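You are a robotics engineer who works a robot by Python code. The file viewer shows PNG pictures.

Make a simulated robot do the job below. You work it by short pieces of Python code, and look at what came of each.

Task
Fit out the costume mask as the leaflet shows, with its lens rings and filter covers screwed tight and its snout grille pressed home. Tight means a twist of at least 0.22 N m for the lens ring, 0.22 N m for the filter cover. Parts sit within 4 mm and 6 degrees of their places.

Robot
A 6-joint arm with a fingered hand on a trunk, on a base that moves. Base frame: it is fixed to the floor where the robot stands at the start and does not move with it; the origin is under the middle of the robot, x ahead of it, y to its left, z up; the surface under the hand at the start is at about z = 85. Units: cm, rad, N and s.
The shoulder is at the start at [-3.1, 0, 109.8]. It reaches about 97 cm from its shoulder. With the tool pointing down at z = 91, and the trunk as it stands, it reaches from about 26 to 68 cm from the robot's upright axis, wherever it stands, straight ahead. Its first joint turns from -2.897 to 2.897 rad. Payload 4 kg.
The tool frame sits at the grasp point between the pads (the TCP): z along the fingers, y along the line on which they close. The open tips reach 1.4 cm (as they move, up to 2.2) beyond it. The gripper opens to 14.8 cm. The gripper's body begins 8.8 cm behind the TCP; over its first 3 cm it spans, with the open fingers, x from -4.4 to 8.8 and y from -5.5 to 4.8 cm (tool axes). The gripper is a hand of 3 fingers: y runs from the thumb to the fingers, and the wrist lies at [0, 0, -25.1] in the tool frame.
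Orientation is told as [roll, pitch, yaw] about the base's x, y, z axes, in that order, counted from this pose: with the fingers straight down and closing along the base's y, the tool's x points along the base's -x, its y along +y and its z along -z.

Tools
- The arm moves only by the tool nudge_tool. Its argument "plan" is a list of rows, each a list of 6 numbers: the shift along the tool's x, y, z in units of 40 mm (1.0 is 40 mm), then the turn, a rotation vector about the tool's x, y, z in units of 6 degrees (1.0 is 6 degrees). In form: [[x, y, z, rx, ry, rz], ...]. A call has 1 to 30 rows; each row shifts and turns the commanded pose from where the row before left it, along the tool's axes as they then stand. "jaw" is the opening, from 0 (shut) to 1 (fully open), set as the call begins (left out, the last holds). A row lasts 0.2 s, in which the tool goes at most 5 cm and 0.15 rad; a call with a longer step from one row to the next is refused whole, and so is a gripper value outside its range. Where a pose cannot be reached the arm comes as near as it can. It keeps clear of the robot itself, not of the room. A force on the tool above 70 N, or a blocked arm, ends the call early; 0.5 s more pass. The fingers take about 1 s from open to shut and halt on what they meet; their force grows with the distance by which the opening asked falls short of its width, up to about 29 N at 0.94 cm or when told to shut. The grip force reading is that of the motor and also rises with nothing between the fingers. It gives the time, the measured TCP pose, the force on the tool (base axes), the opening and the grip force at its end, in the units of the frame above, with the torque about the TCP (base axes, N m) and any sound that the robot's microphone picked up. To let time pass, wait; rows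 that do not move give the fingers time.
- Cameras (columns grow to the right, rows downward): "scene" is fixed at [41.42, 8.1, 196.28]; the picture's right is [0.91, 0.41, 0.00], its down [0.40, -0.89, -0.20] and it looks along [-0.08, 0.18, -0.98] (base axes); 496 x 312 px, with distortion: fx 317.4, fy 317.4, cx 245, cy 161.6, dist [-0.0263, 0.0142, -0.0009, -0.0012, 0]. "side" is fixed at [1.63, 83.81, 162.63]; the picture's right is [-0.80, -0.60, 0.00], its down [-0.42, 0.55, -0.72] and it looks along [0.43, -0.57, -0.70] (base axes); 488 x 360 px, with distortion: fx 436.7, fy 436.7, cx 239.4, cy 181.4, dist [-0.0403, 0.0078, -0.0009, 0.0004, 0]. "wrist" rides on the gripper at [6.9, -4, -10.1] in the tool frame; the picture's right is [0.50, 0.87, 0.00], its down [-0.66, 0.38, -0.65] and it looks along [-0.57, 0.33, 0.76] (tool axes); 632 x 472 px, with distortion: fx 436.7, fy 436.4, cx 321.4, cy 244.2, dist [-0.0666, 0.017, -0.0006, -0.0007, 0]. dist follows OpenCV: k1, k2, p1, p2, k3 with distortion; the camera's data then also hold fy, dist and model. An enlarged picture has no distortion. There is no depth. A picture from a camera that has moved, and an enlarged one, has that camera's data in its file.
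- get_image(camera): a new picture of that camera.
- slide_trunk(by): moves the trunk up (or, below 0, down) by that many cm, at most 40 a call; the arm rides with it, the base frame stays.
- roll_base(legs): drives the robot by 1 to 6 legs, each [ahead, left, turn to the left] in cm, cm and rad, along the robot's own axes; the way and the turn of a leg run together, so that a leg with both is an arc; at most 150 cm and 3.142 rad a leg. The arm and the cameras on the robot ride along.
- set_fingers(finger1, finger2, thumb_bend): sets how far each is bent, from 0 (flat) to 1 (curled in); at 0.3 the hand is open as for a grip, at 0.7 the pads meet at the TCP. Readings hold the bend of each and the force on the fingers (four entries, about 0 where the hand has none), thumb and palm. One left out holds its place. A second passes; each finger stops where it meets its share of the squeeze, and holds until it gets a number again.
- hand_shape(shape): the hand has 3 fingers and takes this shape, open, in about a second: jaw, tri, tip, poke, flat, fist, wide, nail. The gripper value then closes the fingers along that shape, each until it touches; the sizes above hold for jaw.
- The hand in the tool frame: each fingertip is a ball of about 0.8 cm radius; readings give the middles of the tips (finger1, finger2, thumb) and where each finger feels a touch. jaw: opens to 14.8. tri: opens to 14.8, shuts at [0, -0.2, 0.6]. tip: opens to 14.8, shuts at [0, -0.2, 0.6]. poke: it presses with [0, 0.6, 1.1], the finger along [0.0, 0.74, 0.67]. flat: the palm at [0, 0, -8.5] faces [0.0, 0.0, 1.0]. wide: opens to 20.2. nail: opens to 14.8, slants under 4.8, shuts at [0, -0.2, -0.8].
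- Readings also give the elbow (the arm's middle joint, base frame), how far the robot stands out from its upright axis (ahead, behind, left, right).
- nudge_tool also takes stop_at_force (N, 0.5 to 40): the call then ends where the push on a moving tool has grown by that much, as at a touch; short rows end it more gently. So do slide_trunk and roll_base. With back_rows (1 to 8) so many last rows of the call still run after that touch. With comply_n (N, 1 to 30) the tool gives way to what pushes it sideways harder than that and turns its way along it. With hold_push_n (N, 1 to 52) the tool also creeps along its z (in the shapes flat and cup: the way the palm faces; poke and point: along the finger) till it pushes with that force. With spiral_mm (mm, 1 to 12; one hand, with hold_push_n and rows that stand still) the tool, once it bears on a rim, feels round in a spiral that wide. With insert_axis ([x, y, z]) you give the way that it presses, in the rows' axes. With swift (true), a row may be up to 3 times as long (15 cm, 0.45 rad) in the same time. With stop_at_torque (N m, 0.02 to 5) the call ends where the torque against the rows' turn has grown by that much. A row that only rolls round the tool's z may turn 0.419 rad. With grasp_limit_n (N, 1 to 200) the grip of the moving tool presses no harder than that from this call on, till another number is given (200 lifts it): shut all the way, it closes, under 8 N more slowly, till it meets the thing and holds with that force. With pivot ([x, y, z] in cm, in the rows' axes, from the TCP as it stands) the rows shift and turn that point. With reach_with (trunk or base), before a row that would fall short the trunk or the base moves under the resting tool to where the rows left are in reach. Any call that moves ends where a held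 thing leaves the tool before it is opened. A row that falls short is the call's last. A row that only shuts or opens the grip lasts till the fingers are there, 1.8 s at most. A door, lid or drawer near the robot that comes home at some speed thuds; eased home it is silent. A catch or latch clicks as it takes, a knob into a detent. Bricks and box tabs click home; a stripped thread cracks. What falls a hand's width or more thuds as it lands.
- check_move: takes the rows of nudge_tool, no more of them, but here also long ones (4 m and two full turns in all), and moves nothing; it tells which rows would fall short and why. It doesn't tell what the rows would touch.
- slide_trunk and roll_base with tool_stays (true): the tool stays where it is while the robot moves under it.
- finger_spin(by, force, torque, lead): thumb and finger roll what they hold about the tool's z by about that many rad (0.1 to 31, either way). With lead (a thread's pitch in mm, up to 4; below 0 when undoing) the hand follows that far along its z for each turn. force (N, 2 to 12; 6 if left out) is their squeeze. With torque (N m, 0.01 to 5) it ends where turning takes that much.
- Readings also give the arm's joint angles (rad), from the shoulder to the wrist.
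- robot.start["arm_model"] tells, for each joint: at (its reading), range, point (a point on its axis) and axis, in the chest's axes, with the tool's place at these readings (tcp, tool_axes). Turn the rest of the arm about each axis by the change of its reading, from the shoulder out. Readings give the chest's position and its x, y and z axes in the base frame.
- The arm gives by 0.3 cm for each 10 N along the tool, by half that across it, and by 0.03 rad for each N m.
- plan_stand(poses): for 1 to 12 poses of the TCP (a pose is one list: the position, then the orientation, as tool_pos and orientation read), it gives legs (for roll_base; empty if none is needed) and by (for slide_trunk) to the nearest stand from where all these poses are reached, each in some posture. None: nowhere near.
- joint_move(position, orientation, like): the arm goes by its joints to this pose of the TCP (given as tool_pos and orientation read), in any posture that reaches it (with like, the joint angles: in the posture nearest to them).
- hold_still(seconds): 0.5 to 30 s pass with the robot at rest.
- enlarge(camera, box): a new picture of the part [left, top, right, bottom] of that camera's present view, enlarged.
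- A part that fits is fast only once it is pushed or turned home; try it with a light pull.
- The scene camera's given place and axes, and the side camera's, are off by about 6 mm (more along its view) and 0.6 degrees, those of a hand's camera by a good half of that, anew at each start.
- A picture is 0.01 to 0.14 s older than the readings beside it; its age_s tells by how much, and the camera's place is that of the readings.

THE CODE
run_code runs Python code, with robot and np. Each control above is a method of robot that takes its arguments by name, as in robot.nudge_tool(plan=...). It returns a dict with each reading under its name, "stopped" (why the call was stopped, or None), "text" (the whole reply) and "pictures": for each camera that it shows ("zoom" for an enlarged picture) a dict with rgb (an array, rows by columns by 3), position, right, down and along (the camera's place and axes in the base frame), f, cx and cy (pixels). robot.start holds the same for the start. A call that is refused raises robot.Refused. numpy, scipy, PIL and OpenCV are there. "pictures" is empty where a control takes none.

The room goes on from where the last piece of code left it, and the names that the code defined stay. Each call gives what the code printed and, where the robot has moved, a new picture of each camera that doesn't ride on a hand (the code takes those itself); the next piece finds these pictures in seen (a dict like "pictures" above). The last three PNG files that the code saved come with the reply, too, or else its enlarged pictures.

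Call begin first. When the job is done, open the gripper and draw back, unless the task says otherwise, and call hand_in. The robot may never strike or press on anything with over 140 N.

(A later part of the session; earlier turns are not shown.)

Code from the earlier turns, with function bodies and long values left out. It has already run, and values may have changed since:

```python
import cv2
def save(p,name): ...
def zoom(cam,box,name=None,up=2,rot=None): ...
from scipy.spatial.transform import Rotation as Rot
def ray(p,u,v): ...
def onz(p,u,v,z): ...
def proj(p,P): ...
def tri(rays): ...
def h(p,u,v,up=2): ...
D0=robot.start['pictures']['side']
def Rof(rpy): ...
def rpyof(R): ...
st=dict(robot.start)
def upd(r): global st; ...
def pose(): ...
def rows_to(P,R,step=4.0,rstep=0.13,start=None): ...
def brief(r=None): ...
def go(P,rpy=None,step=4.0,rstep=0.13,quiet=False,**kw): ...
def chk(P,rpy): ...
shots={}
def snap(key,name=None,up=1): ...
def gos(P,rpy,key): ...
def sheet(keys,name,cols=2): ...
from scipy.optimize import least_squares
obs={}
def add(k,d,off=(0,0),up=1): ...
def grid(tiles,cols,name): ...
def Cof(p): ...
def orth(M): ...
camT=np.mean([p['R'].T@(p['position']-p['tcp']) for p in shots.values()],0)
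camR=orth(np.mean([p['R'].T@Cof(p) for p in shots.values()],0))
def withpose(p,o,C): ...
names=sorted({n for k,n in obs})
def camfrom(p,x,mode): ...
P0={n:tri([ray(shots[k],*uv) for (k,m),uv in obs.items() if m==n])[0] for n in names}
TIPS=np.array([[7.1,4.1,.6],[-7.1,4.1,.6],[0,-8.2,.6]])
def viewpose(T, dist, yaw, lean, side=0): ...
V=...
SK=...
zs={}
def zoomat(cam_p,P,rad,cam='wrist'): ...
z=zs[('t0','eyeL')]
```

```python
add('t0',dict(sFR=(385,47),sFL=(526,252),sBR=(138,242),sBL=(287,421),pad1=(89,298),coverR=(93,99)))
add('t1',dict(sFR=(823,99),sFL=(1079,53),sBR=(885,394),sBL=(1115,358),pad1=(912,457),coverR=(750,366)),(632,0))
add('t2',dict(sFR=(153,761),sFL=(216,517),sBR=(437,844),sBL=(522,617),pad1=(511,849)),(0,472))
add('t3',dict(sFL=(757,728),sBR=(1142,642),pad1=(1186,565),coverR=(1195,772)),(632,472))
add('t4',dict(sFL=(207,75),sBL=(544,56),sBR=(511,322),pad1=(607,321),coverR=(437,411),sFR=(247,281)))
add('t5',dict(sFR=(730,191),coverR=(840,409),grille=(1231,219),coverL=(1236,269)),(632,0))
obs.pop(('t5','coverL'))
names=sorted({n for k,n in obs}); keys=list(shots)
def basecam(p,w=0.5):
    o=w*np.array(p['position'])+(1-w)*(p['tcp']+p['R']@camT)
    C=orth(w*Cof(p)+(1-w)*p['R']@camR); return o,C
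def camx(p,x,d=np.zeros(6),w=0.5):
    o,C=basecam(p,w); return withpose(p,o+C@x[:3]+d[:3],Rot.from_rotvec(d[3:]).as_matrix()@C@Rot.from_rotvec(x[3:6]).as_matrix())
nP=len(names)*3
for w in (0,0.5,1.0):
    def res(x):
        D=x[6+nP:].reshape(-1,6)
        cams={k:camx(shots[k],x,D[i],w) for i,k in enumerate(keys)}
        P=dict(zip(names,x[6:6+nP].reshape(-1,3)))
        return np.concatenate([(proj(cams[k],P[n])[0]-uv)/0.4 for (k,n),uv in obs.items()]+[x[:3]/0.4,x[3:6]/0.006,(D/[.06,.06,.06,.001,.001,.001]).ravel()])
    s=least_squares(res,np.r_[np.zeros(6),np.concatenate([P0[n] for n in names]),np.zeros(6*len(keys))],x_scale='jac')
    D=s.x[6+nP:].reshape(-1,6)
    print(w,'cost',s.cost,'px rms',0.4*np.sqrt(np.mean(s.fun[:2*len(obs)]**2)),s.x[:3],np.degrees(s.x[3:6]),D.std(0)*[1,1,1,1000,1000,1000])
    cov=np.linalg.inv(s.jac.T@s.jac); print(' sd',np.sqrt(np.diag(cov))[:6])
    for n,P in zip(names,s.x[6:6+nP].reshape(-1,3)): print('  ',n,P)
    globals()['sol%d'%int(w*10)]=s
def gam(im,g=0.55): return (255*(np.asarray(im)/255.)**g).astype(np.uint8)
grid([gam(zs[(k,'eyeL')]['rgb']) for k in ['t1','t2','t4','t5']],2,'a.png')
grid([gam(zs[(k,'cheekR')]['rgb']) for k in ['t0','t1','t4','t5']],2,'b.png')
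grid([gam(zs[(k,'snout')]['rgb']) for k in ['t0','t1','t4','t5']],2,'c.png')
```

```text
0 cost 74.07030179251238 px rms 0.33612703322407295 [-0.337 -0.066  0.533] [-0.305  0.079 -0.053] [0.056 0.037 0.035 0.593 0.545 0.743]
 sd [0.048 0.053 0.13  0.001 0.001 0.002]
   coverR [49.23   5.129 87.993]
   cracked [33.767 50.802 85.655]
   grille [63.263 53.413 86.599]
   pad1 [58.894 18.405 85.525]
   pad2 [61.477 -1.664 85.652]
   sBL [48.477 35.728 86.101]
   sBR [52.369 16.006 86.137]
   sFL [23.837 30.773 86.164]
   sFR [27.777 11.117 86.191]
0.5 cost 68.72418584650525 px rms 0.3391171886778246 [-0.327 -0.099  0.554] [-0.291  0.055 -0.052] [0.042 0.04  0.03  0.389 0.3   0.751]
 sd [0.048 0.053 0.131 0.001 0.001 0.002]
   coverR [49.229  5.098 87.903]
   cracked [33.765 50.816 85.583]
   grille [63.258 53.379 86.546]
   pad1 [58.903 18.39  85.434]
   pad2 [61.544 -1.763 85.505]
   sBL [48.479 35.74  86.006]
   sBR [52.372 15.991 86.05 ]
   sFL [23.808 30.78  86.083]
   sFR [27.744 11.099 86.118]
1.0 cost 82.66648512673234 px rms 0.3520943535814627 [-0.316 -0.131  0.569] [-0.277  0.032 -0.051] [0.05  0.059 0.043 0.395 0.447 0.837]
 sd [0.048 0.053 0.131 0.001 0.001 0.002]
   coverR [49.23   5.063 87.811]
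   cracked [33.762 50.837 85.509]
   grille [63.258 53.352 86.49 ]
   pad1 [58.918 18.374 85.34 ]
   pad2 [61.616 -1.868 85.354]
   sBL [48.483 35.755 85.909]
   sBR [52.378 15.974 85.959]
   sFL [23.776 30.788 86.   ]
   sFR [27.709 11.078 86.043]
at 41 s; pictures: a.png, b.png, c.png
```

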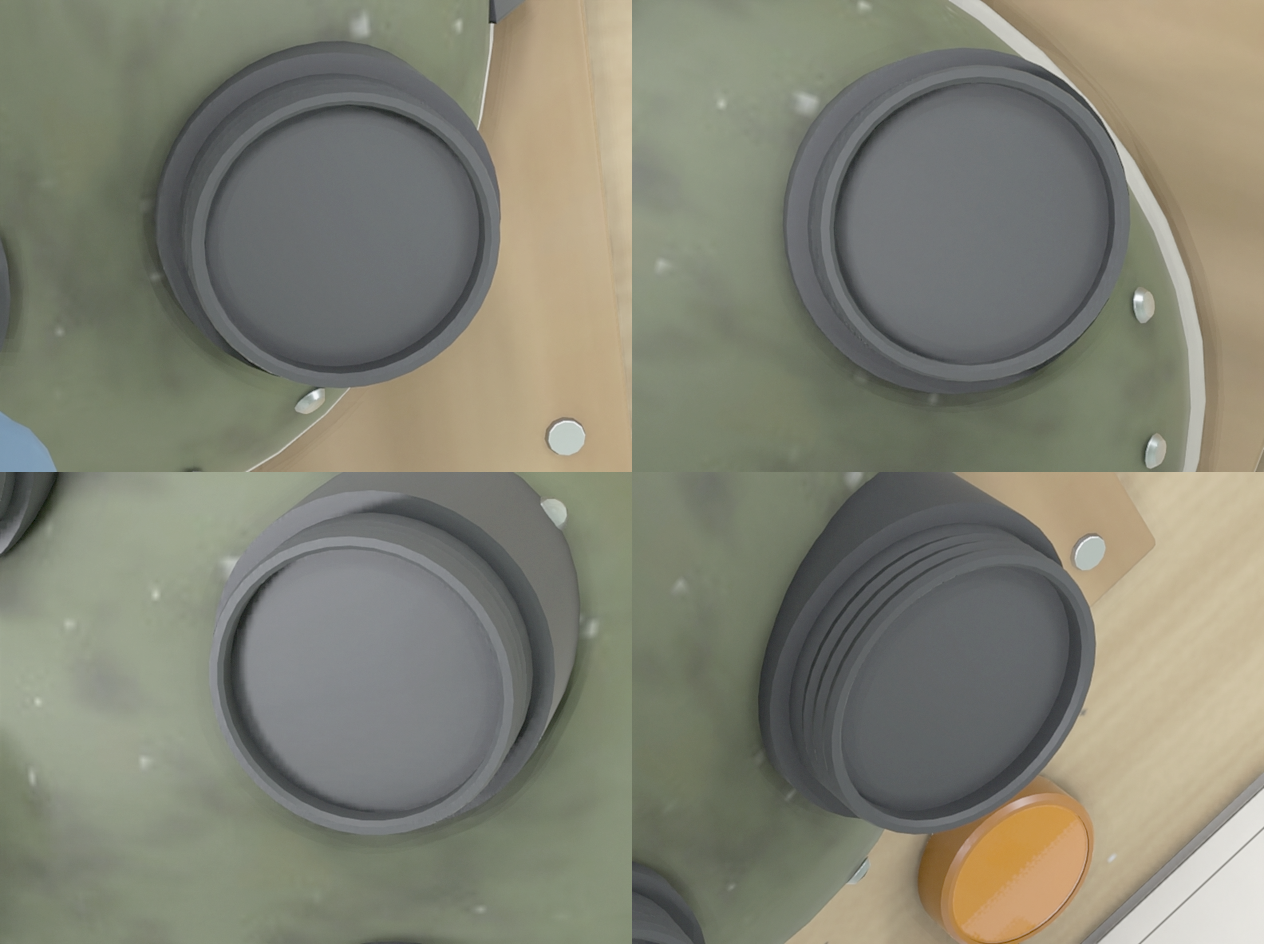

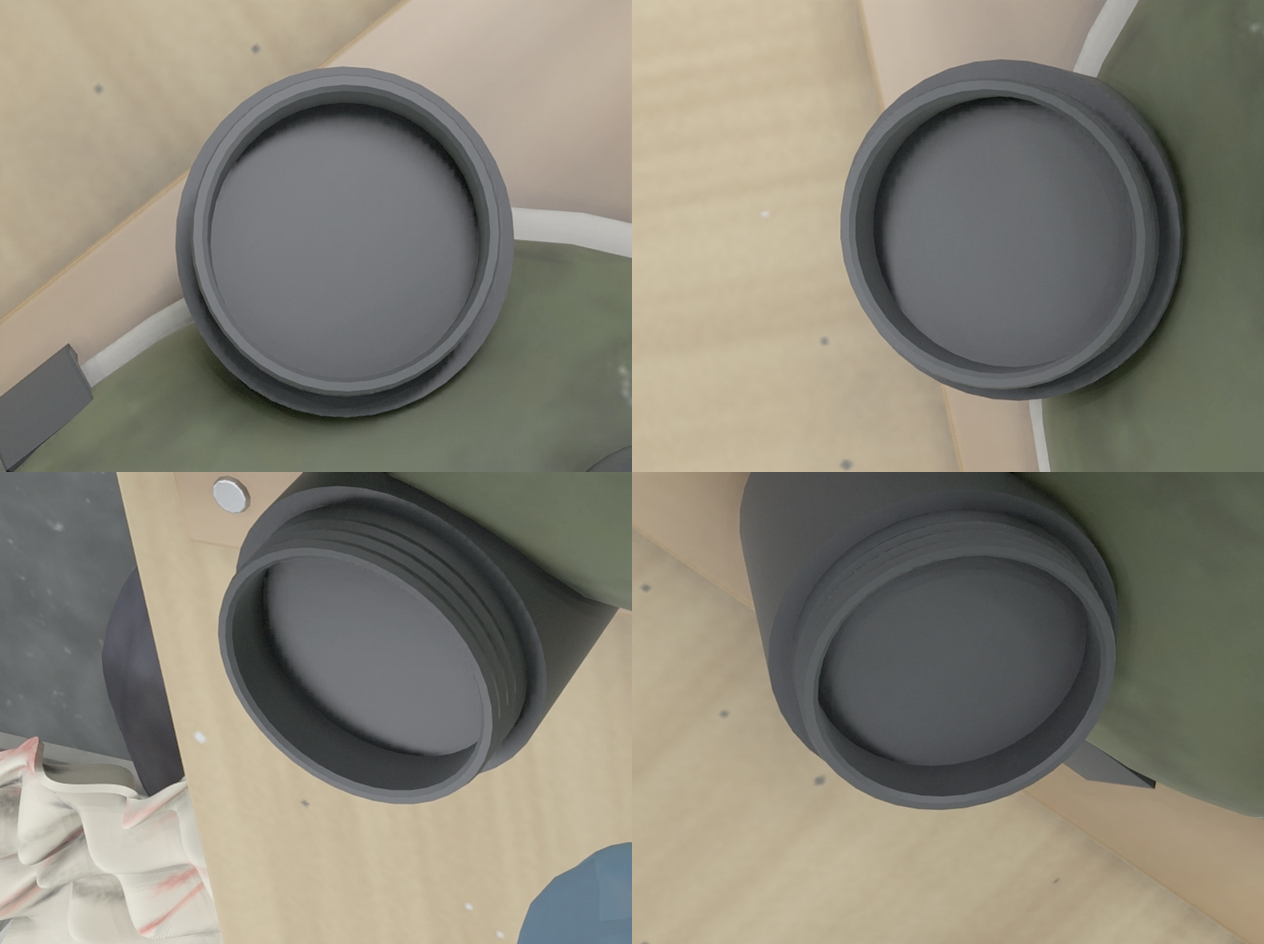

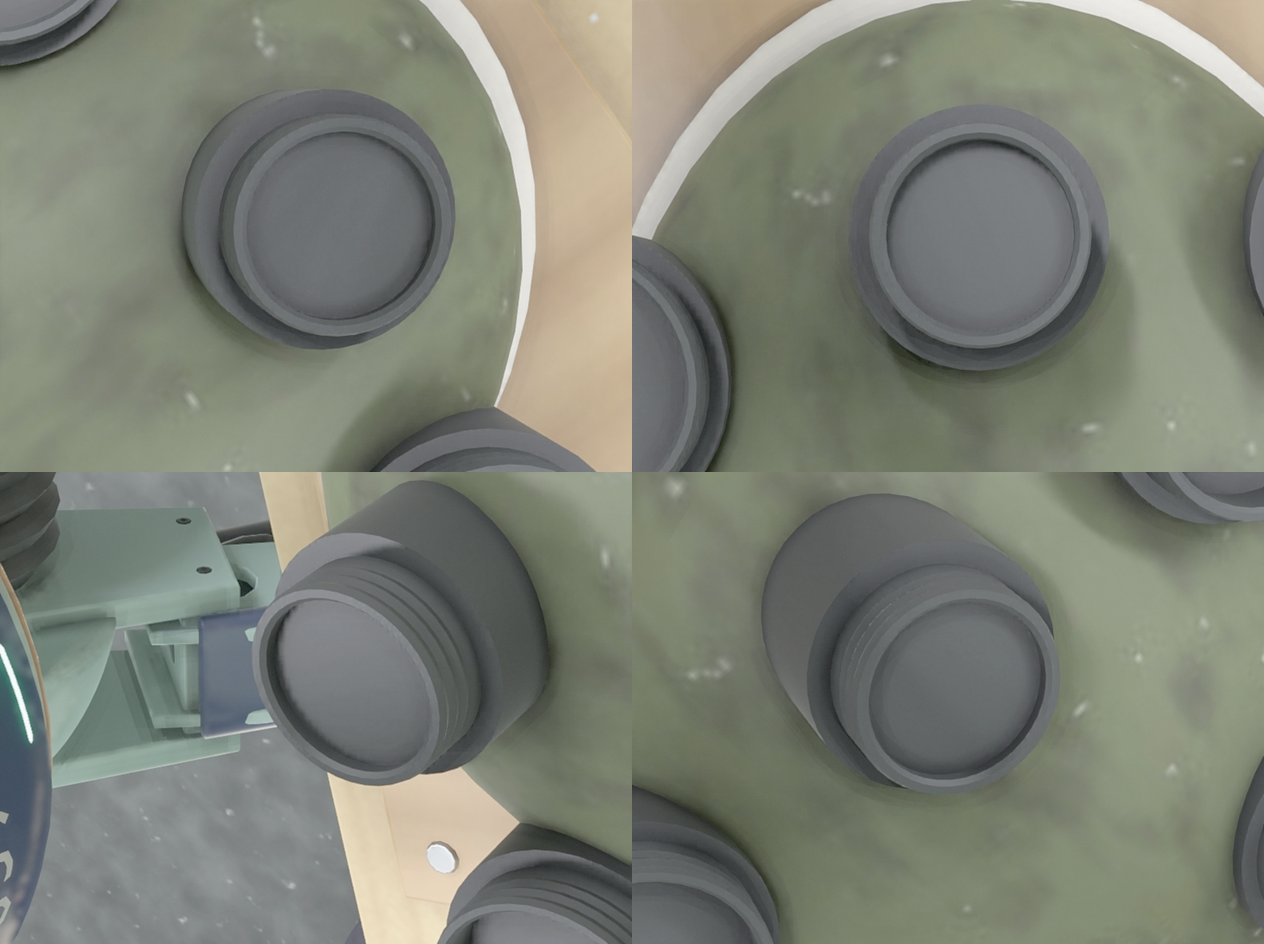

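```python
from scipy.ndimage import gaussian_filter, map_coordinates
from scipy.optimize import minimize
s=sol5; XC=s.x[:6].copy(); DV=dict(zip(keys,s.x[6+nP:].reshape(-1,6))); PT=dict(zip(names,s.x[6:6+nP].reshape(-1,3)))
def cal(p,k=None): return camx(p,XC,DV.get(k,np.zeros(6)))
def nrm(a,b): n=np.array([a,b,1.]); return n/np.linalg.norm(n)
def circ(c,n,r,N=72,a=None):
    e1=np.cross([0,1.,0],n); e1/=np.linalg.norm(e1); e2=np.cross(n,e1)
    a=np.arange(N)*2*np.pi/N if a is None else a
    return np.array(c)+r*(np.outer(np.cos(a),e1)+np.outer(np.sin(a),e2))
def grads(p,sg):
    im=np.log(np.asarray(p['rgb']).astype(float)+12)
    gx=np.stack([gaussian_filter(im[...,c],sg,order=(0,1)) for c in range(3)]); gy=np.stack([gaussian_filter(im[...,c],sg,order=(1,0)) for c in range(3)])
    return gx*sg,gy*sg
def cscore(p,G,c,n,r,cap=0.06,sh=(0,0)):
    uv=proj(p,circ(c,n,r))+sh; t=np.roll(uv,-1,0)-np.roll(uv,1,0); t/=np.linalg.norm(t,axis=1)[:,None]
    g=np.array([map_coordinates(G[0][k],uv.T[::-1],order=1)*t[:,1]-map_coordinates(G[1][k],uv.T[::-1],order=1)*t[:,0] for k in range(3)])
    return np.mean(np.tanh(np.sqrt((g**2).mean(0))/cap))
def fitrim(ps,x0,sgs=(4,2.5,1.5)):
    x=np.array(x0,float)
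    for sg in sgs:
        Gs=[grads(p,sg) for p in ps]
        f=lambda x:-np.mean([cscore(p,G,x[:3],nrm(*x[3:5]),r) for p,G in zip(ps,Gs) for r in x[5:]])
        sim=np.vstack([x]+[x+np.eye(len(x))[i]*(0.02 if i in(3,4) else 0.05) for i in range(len(x))])
        o=minimize(f,x,method='Nelder-Mead',options=dict(initial_simplex=sim,xatol=1e-3,fatol=1e-5,maxfev=700)); x=o.x
    return x,-o.fun
def draw(p,circles,g=0.55,col=(255,0,0)):
    im=gam(p['rgb'],g).copy()
    for c,n,r in circles:
        for u,v in proj(p,circ(c,n,r,60)): cv2.circle(im,(int(round(u)),int(round(v))),1,col,-1)
    return im
Z={kk:cal(p,kk[0]) for kk,p in zs.items()}
ini={}
ini['eyeL']=tri([ray(Z[(k,'eyeL')],*uv) for k,uv in [('t1',(346,239)),('t2',(342,226)),('t4',(363,211)),('t5',(330,220))]])
ini['cheekR']=tri([ray(Z[(k,'cheekR')],*uv) for k,uv in [('t0',(347,234)),('t1',(361,233)),('t4',(356,203)),('t5',(328,206))]])
ini['snout']=tri([ray(Z[(k,'snout')],*uv) for k,uv in [('t0',(344,228)),('t1',(351,236)),('t4',(348,215)),('t5',(326,219))]])
print(ini)
grid([gam(zs[(k,'eyeR')]['rgb']) for k in ['t0','t2','t3','t4']],2,'a.png')
grid([gam(zs[(k,'cheekL')]['rgb']) for k in ['t1','t2','t4','t5']],2,'b.png')
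```

```text
{'eyeL': (array([41.459, 28.442, 94.425]), [0.03343560447968721, 0.06110603019651954, 0.041112011073691175, 0.06251937915705057]), 'cheekR': (array([34.498, 14.681, 93.315]), [0.07576847419862706, 0.03779957873623236, 0.05851319476946895, 0.06850643303940872]), 'snout': (array([31.794, 22.18 , 95.575]), [0.07199308340801887, 0.020308711866454925, 0.06788899897699686, 0.039647590012842834])}
at 41 s; pictures: a.png, b.png
```

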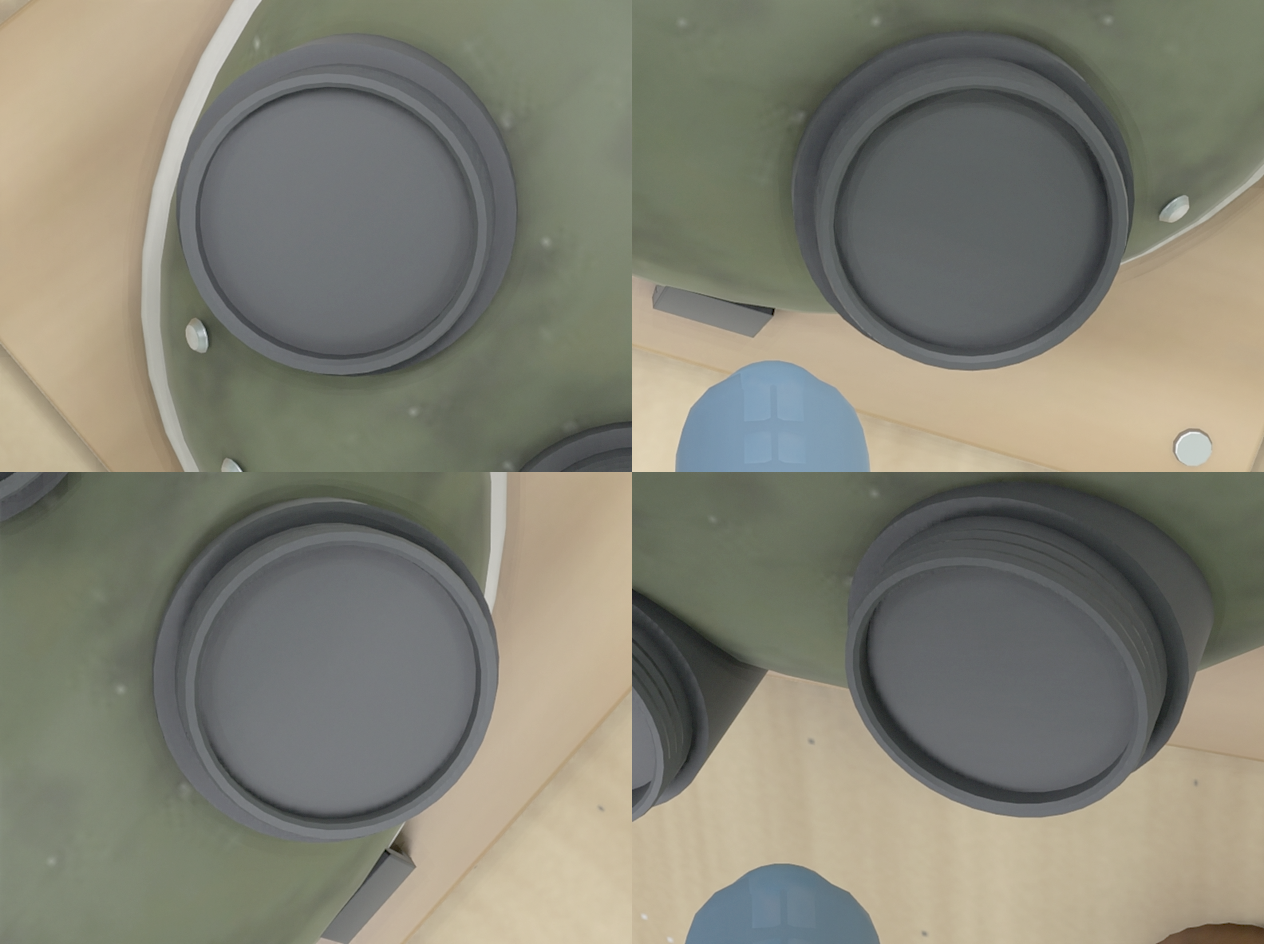

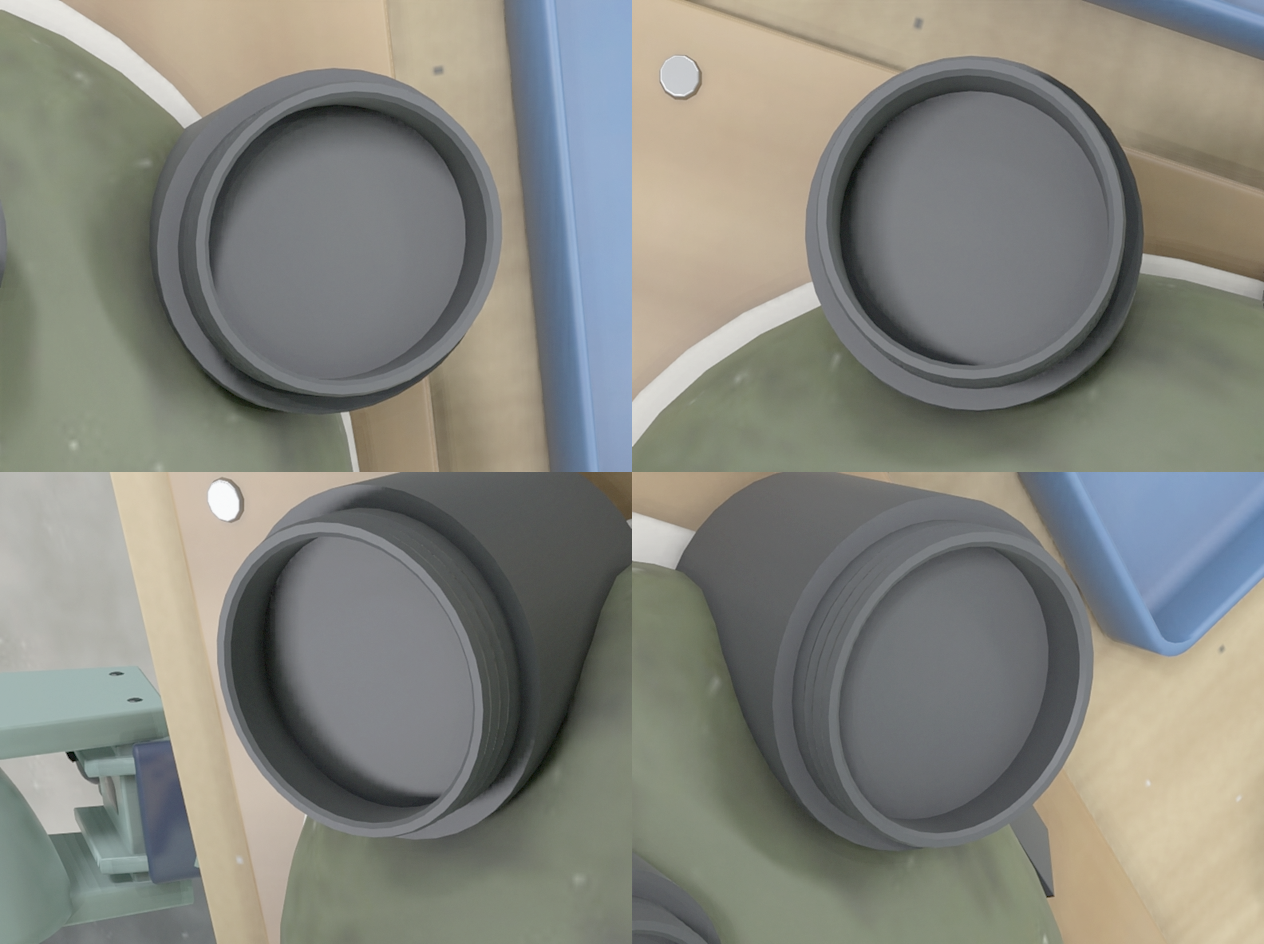

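```python
ini['eyeR']=tri([ray(Z[(k,'eyeR')],*uv) for k,uv in [('t0',(336,222)),('t2',(341,222)),('t3',(338,210)),('t4',(363,211))]])
ini['cheekL']=tri([ray(Z[(k,'cheekL')],*uv) for k,uv in [('t1',(348,237)),('t2',(338,217)),('t4',(352,207)),('t5',(328,216))]])
def edgefit(ps,x0,model,iters=((3,6),(2,4),(1.2,3),(1.2,2)),shprior=0.04,N=72,prior=None,gmin=0.012):
    # model(x)-> list of (c,n,r[,mask(p,pts)]) ; per-view image shifts allowed
    x=np.array(x0,float); nx=len(x); sh=np.zeros((len(ps),2))
    for sg,w in iters:
        data=[]
        for i,p in enumerate(ps):
            G=grads(p,sg); H,W=G[0].shape[1:]
            for j,cc in enumerate(model(x)):
                pts=circ(*cc[:3],N); uv=proj(p,pts)+sh[i]; t=np.roll(uv,-1,0)-np.roll(uv,1,0); t/=np.linalg.norm(t,axis=1)[:,None]; nn=np.stack([t[:,1],-t[:,0]],1)
                ss=np.arange(-w,w+.01,0.25); q=uv[:,None]+ss[None,:,None]*nn[:,None]
                g=np.array([map_coordinates(G[0][k],[q[...,1],q[...,0]],order=1)*nn[:,:1]+map_coordinates(G[1][k],[q[...,1],q[...,0]],order=1)*nn[:,1:] for k in range(3)])
                g=np.sqrt((g**2).mean(0)); b=g.argmax(1); ok=(b>0)&(b<len(ss)-1)&(g.max(1)>gmin)&(uv[:,0]>4)&(uv[:,0]<W-4)&(uv[:,1]>4)&(uv[:,1]<H-4)
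                if len(cc)>3: ok&=cc[3](p,pts)
                data.append((i,j,ok,q[np.arange(N),b],nn))
        def res(y):
            m=model(y[:nx]); S=y[nx:].reshape(-1,2); out=[]
            for i,j,ok,q,nn in data: out.append((((proj(ps[i],circ(*m[j][:3],N))+S[i]-q)*nn).sum(1))[ok])
            for i,p in enumerate(ps):
                out.append(S[i]/(shprior*p['f']/np.linalg.norm(np.array(m[0][0])-p['position']))*1.0)
            if prior: out.append(np.atleast_1d(prior(y[:nx])))
            return np.concatenate(out)
        o=least_squares(res,np.r_[x,sh.ravel()],loss='soft_l1',f_scale=0.7); x=o.x[:nx]; sh=o.x[nx:].reshape(-1,2)
    return x,sh,float(np.median(np.abs(o.fun))),sum(d[2].sum() for d in data)/(N*len(data))
rim=lambda x:[(x[:3],nrm(*x[3:5]),x[5]),(x[:3],nrm(*x[3:5]),x[6])]
SOCK={};tl=[]
for n in SK:
    ps=[Z[(k,n)] for k in ['t0','t1','t2','t3','t4','t5'] if not((k,n) in [('t0','eyeL'),('t3','cheekR')])]
    x0=np.r_[ini[n][0],0,0,(1.55,1.76) if n=='snout' else (2.25,2.45)]
    x,sc=fitrim(ps,x0,sgs=(3,2))
    x,sh,e,fr=edgefit(ps,x,rim,iters=((2,4),(1.2,3),(1.2,3),(1.2,2)))
    SOCK[n]=x; print(n,x,'tilt deg',np.degrees(np.arctan(np.hypot(*x[3:5]))),e,fr,np.abs(sh).max())
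    tl+=[cv2.resize(draw(p,rim(x)),None,fx=.6,fy=.6,interpolation=cv2.INTER_AREA) for p in (ps[0],ps[1],ps[-2],ps[-1])]
grid(tl,4,'a.png')
```

```text
eyeL [41.536 28.416 94.531  0.003 -0.031  2.231  2.409] tilt deg 1.7742048812423652 0.6436489680218611 0.5763888888888888 1.8750409598298454
eyeR [43.145 20.067 94.226  0.006 -0.019  2.302  2.556] tilt deg 1.1389327791716737 0.561162635345249 0.6921296296296297 4.027370244541161
snout [31.79  22.153 95.601 -0.002 -0.033  1.575  1.781] tilt deg 1.9010730100014201 0.636660075549417 0.6412037037037037 2.279285952359591
cheekL [31.501 29.963 93.479  0.03  -0.025  2.348  2.348] tilt deg 2.231665278825456 0.6434174959043217 0.7013888888888888 8.795643466835378
cheekR [34.58  14.725 93.318  0.003  0.039  2.269  2.468] tilt deg 2.2491219833601366 0.6122968205689043 0.6166666666666667 1.3347723696689522
at 41 s; pictures: a.png
```

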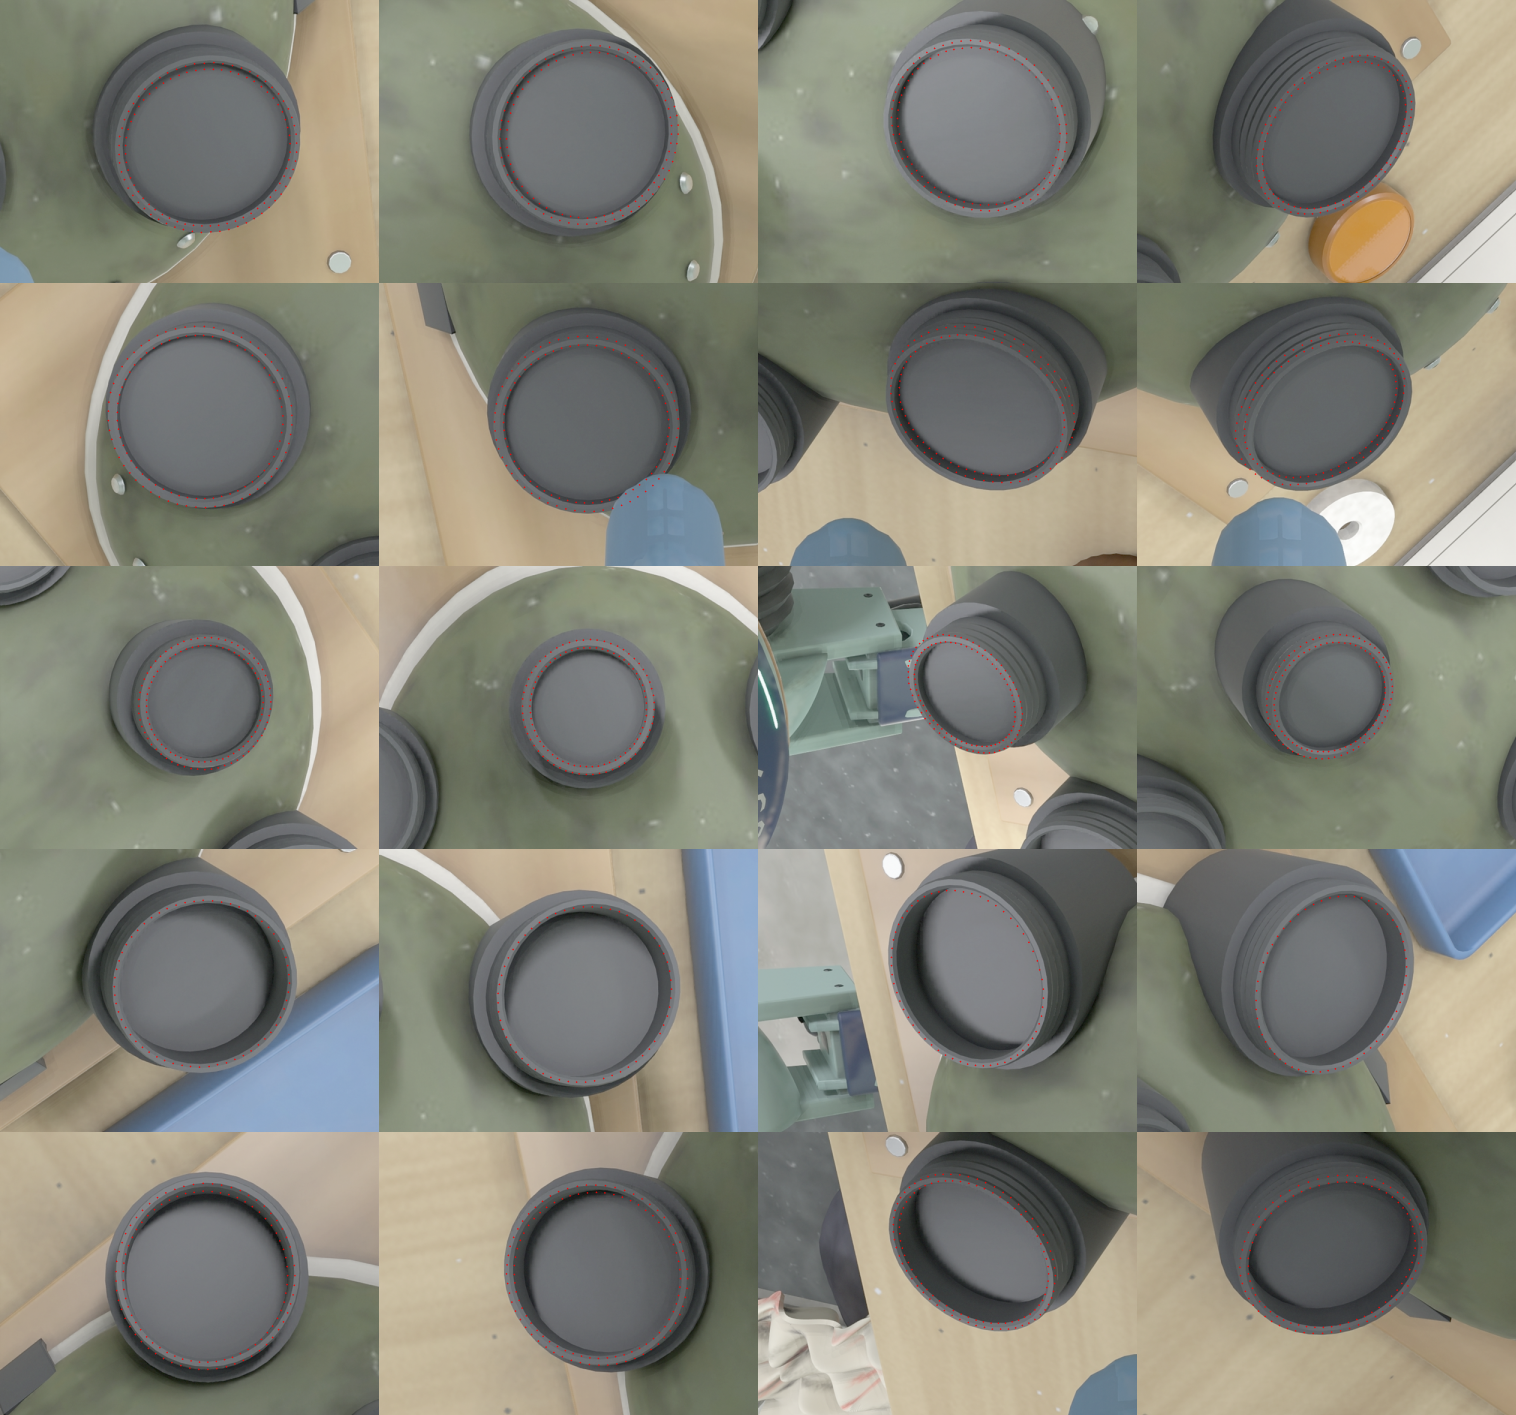

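```python
UP=np.array([0,0,1.])
def gridshift(p,G,circles,w=14,stp=1.0,cap=0.02):
    d=np.arange(-w,w+.01,stp); DX,DY=np.meshgrid(d,d); tot=np.zeros(DX.shape)
    for cc in circles:
        pts=circ(*cc[:3]); uv=proj(p,pts); t=np.roll(uv,-1,0)-np.roll(uv,1,0); t/=np.linalg.norm(t,axis=1)[:,None]
        if len(cc)>3: m=cc[3](p,pts); uv=uv[m]; t=t[m]
        X=uv[:,0,None,None]+DX; Y=uv[:,1,None,None]+DY
        g=np.array([map_coordinates(G[0][k],[Y,X],order=1)*t[:,1,None,None]-map_coordinates(G[1][k],[Y,X],order=1)*t[:,0,None,None] for k in range(3)])
        tot+=np.tanh(np.sqrt((g**2).mean(0))/cap).sum(0)/72
    i=np.unravel_index(tot.argmax(),tot.shape); return np.array([DX[i],DY[i]]),tot[i]
tl=[]
for n in SK:
    ks=[k for k in ['t0','t1','t2','t3','t4','t5'] if not((k,n) in [('t0','eyeL'),('t3','cheekR')])]
    ps=[Z[(k,n)] for k in ks]; Gs=[grads(p,1.3) for p in ps]; c=ini[n][0].copy()
    best=None
    for ri in (np.arange(1.5,1.6,.02) if n=='snout' else np.arange(2.2,2.33,.02)):
      for th in (0.17,0.2,0.23):
        o=[gridshift(p,G,[(c,UP,ri),(c,UP,ri+th)],w=9) for p,G in zip(ps,Gs)]; sc=np.mean([a[1] for a in o])
        if best is None or sc>best[0]: best=(sc,ri,th,o)
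    c2,e=tri([ray(p,*(proj(p,c)[0]+o[0])) for p,o in zip(ps,best[3])])
    print(n,best[:3],c2,np.round(e,2))
    x,sh,e,fr=edgefit(ps,np.r_[c2,0,0,best[1],best[1]+best[2]],rim,iters=((1.2,4),(1.2,3),(1.2,2)),gmin=0.006)
    SOCK[n]=x; print('   ',x,e,fr)
    tl+=[cv2.resize(draw(p,rim(x)),None,fx=.6,fy=.6,interpolation=cv2.INTER_AREA) for p in (ps[0],ps[1],ps[-2],ps[-1])]
grid(tl,4,'a.png')
```

```text
eyeL (np.float64(1.9198558796815508), np.float64(2.3000000000000003), 0.23) [41.421 28.38  94.636] [0.01 0.02 0.05 0.04 0.06]
    [41.331 28.318 94.807 -0.004 -0.004  2.259  2.515] 0.3925769278823895 0.8652777777777778
eyeR (np.float64(1.8189317153898585), np.float64(2.3200000000000003), 0.2) [43.078 20.055 94.407] [0.02 0.04 0.04 0.07 0.09 0.18]
    [43.122 20.067 94.415  0.02   0.015  2.304  2.544] 0.6236704100399151 0.7349537037037037
snout (np.float64(1.8991130829491494), np.float64(1.6), 0.17) [31.805 22.144 95.684] [0.06 0.03 0.02 0.04 0.05 0.07]
    [31.822 22.15  95.796  0.003  0.001  1.604  1.75 ] 0.2718418082174828 0.8819444444444444
cheekL (np.float64(1.932812015871144), np.float64(2.3000000000000003), 0.23) [31.452 30.062 93.414] [0.05 0.02 0.02 0.02 0.04 0.06]
    [31.43  30.054 93.401 -0.005 -0.     2.277  2.516] 0.5896526805938829 0.8819444444444444
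cheekR (np.float64(1.878520023524383), np.float64(2.2800000000000002), 0.23) [34.525 14.716 93.426] [0.08 0.02 0.03 0.04 0.08]
    [34.498 14.684 93.399 -0.004 -0.014  2.276  2.52 ] 0.6388939459781491 0.7833333333333333
at 41 s; pictures: a.png
```

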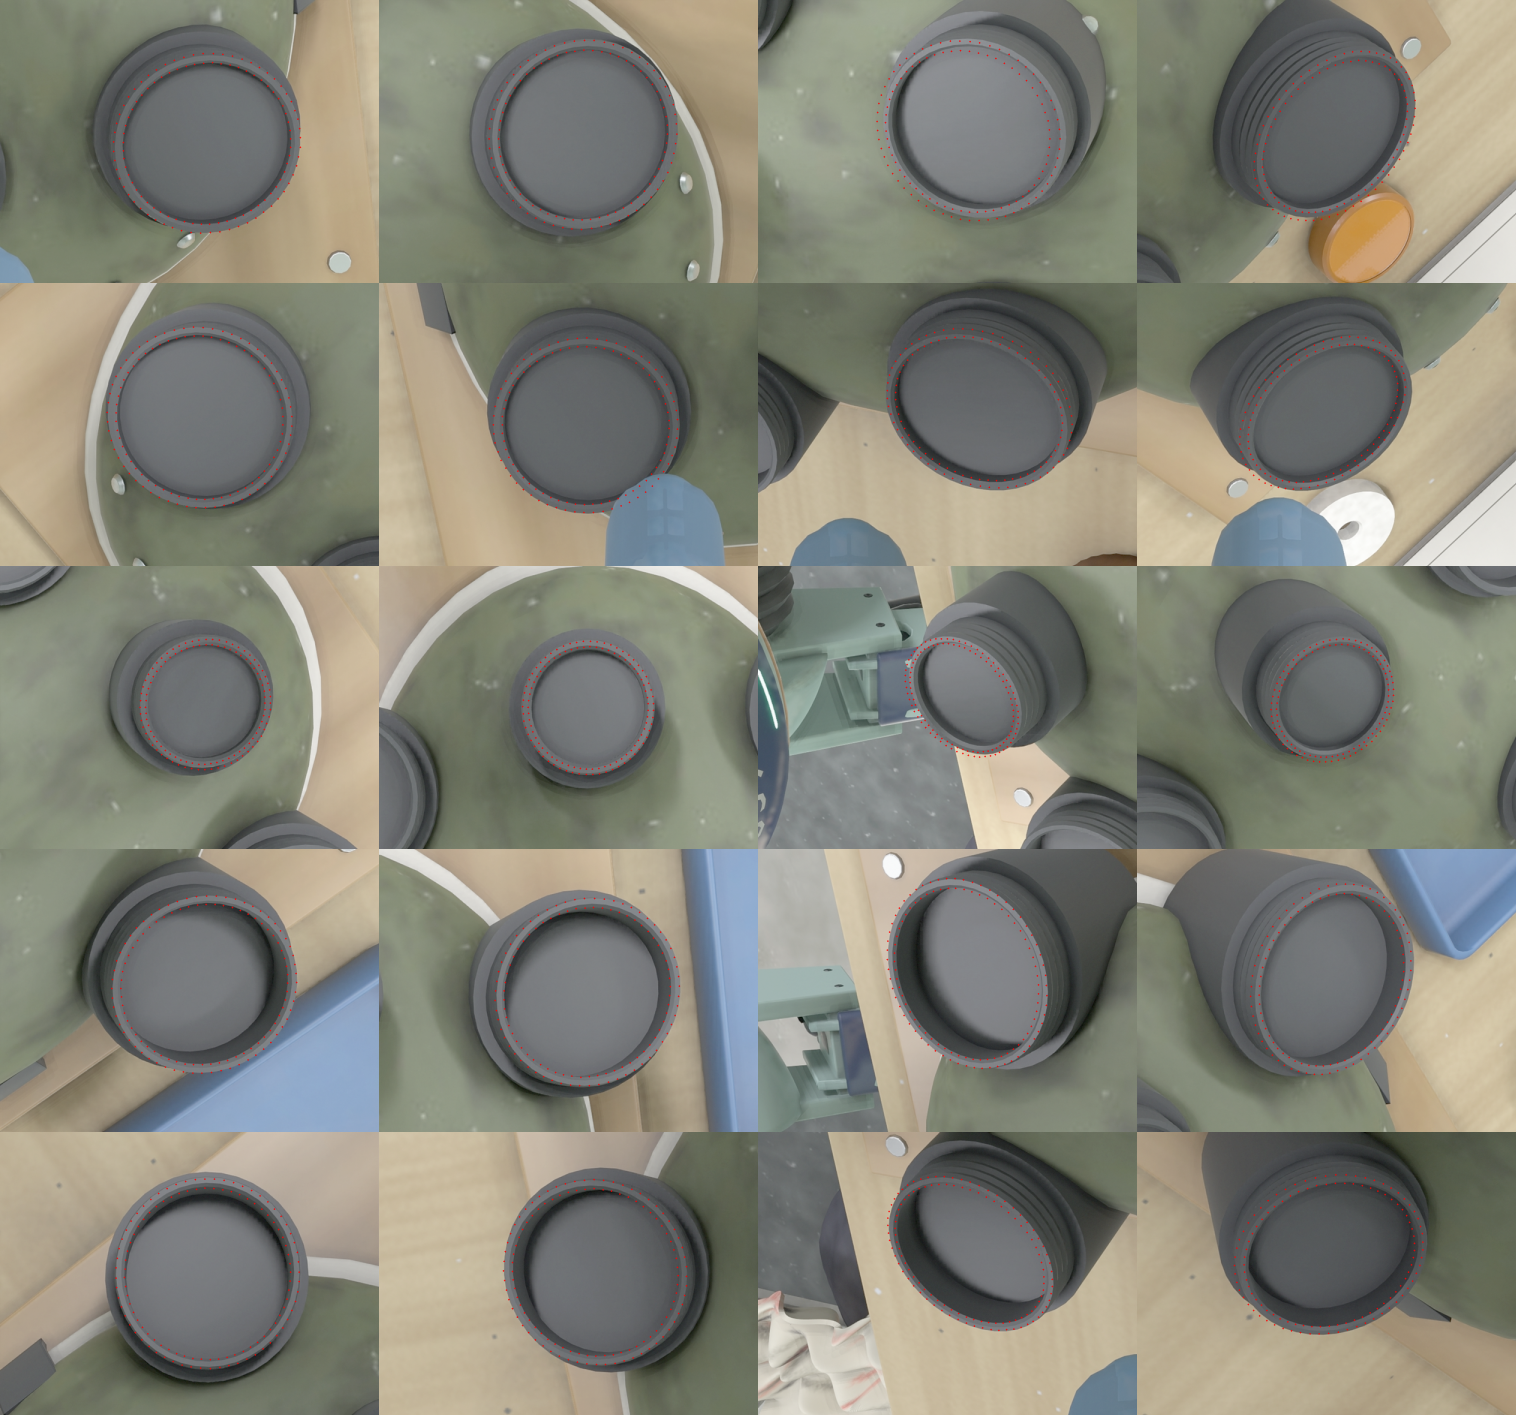

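```python
SOCK=dict(eyeL=np.array([41.44,28.41,94.5]),eyeR=np.array([43.08,20.05,94.5]),snout=np.array([31.80,22.16,95.65]),cheekL=np.array([31.45,30.06,93.4]),cheekR=np.array([34.51,14.70,93.4]))
go((45,34,108),(0,0,-0.5))
ZR=[0,0,0,0,0,0]
def jaw(v,n=2,**kw):
    r=upd(robot.nudge_tool(plan=[ZR]*n,jaw=float(v),**kw)); return r
def hand(): print('w',st['width'],'grip',st['grip_force'],'bend',st['bend'],'tips',st['fingertips'],'ff',st['finger forces'])
tl=[]
for shp in ['jaw','tri','nail']:
    upd(robot.hand_shape(shape=shp)); print(shp)
    for v in [0.7,0.5,0.4,0.3,0.2,0.1]:
        jaw(v); print(v,end=' '); hand()
        if v==0.3:
            tl.append(snap('h'+shp)['rgb'])
            uv=proj(D0,pose()[0]+[0,0,4])[0]
            z=zoom('side',[int(uv[0]-45),int(uv[1]-40),int(uv[0]+45),int(uv[1]+40)]); tl.append(cv2.resize(z['rgb'],(632,472)))
grid(tl,2,'a.png')
```

```text
t 42.6 pos [45.09, 33.94, 108.21] ori [-0.005, 0.002, -0.498] F [-0.8, -0.1, -0.8] M [-0.01, -0.03, -0.01] w 14.77 grip 0.0 stop None
jaw
0.7 w 10.35 grip 0.1 bend [0.42, 0.42, 0.43] tips [[5.12, 3.04, 0.59], [-5.12, 2.99, 0.61], [0.03, -5.97, 0.62]] ff [0.0, 0.0, 0.0, 0.0, 0.0, 0.1]
0.5 w 7.34 grip 0.1 bend [0.5, 0.5, 0.5] tips [[3.81, 2.19, 0.64], [-3.77, 2.2, 0.57], [0.08, -4.58, 0.59]] ff [0.1, 0.0, 0.0, 0.1, 0.0, 0.0]
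0.4 w 5.85 grip 0.0 bend [0.54, 0.54, 0.54] tips [[3.31, 1.87, 0.6], [-3.18, 1.93, 0.52], [0.01, -3.67, 0.56]] ff [0.0, 0.0, 0.0, 0.0, 0.0, 0.0]
0.3 w 4.33 grip 0.0 bend [0.58, 0.58, 0.58] tips [[2.55, 1.46, 0.62], [-2.52, 1.49, 0.6], [-0.04, -3.01, 0.58]] ff [0.0, 0.0, 0.0, 0.0, 0.0, 0.0]
0.2 w 2.99 grip 0.2 bend [0.63, 0.63, 0.62] tips [[1.92, 1.11, 0.49], [-1.92, 1.07, 0.46], [0.03, -2.26, 0.64]] ff [0.1, 0.0, 0.0, 0.0, 0.0, 0.0]
0.1 w 1.48 grip 0.1 bend [0.7, 0.69, 0.66] tips [[0.85, 0.56, 0.39], [-1.01, 0.68, 0.32], [-0.01, -1.37, 0.47]] ff [0.1, 0.1, 0.0, 0.0, 0.0, 0.1]
tri
0.7 w 10.34 grip 0.1 bend [0.42, 0.43, 0.43] tips [[5.14, 2.99, 0.66], [-5.05, 3.05, 0.59], [0.0, -6.0, 0.56]] ff [0.1, 0.1, 0.0, 0.0, 0.0, 0.0]
0.5 w 6.96 grip 0.2 bend [0.52, 0.52, 0.51] tips [[3.61, 2.11, 0.61], [-3.57, 2.08, 0.59], [-0.04, -4.26, 0.55]] ff [0.0, 0.1, 0.0, 0.1, 0.0, 0.0]
0.4 w 5.92 grip 0.1 bend [0.55, 0.54, 0.54] tips [[3.24, 1.91, 0.58], [-3.23, 1.91, 0.57], [0.03, -3.67, 0.53]] ff [0.0, 0.0, 0.0, 0.1, 0.0, 0.1]
0.3 w 4.2 grip 0.0 bend [0.59, 0.59, 0.58] tips [[2.43, 1.44, 0.65], [-2.52, 1.41, 0.57], [-0.01, -2.89, 0.6]] ff [0.0, 0.0, 0.0, 0.1, 0.0, 0.1]
0.2 w 2.78 grip 0.0 bend [0.65, 0.64, 0.62] tips [[1.62, 0.95, 0.58], [-1.77, 0.95, 0.5], [0.04, -2.03, 0.48]] ff [0.1, 0.0, 0.0, 0.0, 0.0, 0.0]
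0.1 w 1.44 grip 0.0 bend [0.66, 0.66, 0.66] tips [[1.36, 0.79, 0.57], [-1.3, 0.82, 0.59], [0.0, -1.5, 0.71]] ff [0.0, 0.0, 0.1, 0.1, 0.1, 0.0]
nail
0.7 w 10.28 grip 0.0 bend [0.42, 0.42, 0.43] tips [[5.12, 2.87, 0.55], [-5.19, 2.87, 0.61], [0.02, -6.01, 0.5]] ff [0.0, 0.0, 0.0, 0.0, 0.0, 0.1]
0.5 w 7.31 grip 0.0 bend [0.5, 0.5, 0.5] tips [[3.92, 2.2, 0.58], [-3.9, 2.24, 0.64], [-0.06, -4.36, 0.63]] ff [0.0, 0.0, 0.0, 0.1, 0.0, 0.1]
0.4 w 5.83 grip 0.1 bend [0.56, 0.56, 0.46] tips [[3.18, 1.79, -0.28], [-3.26, 1.88, -0.08], [0.01, -3.71, -0.1]] ff [0.0, 0.0, 0.1, 0.0, 0.1, 0.0]
0.3 w 4.58 grip 0.0 bend [0.63, 0.64, 0.51] tips [[2.48, 1.45, -0.9], [-2.37, 1.38, -0.9], [-0.11, -2.99, -0.78]] ff [0.0, 0.1, 0.0, 0.1, 0.1, 0.1]
0.2 w 2.88 grip 0.0 bend [0.68, 0.67, 0.55] tips [[1.91, 1.11, -0.91], [-1.85, 1.11, -0.77], [0.01, -2.28, -0.91]] ff [0.0, 0.1, 0.1, 0.1, 0.0, 0.0]
0.1 w 1.53 grip 0.1 bend [0.71, 0.71, 0.59] tips [[1.32, 0.85, -0.77], [-1.31, 0.7, -0.83], [-0.04, -1.6, -0.85]] ff [0.1, 0.0, 0.0, 0.1, 0.0, 0.0]
at 69 s; pictures: scene, side, a.png
```

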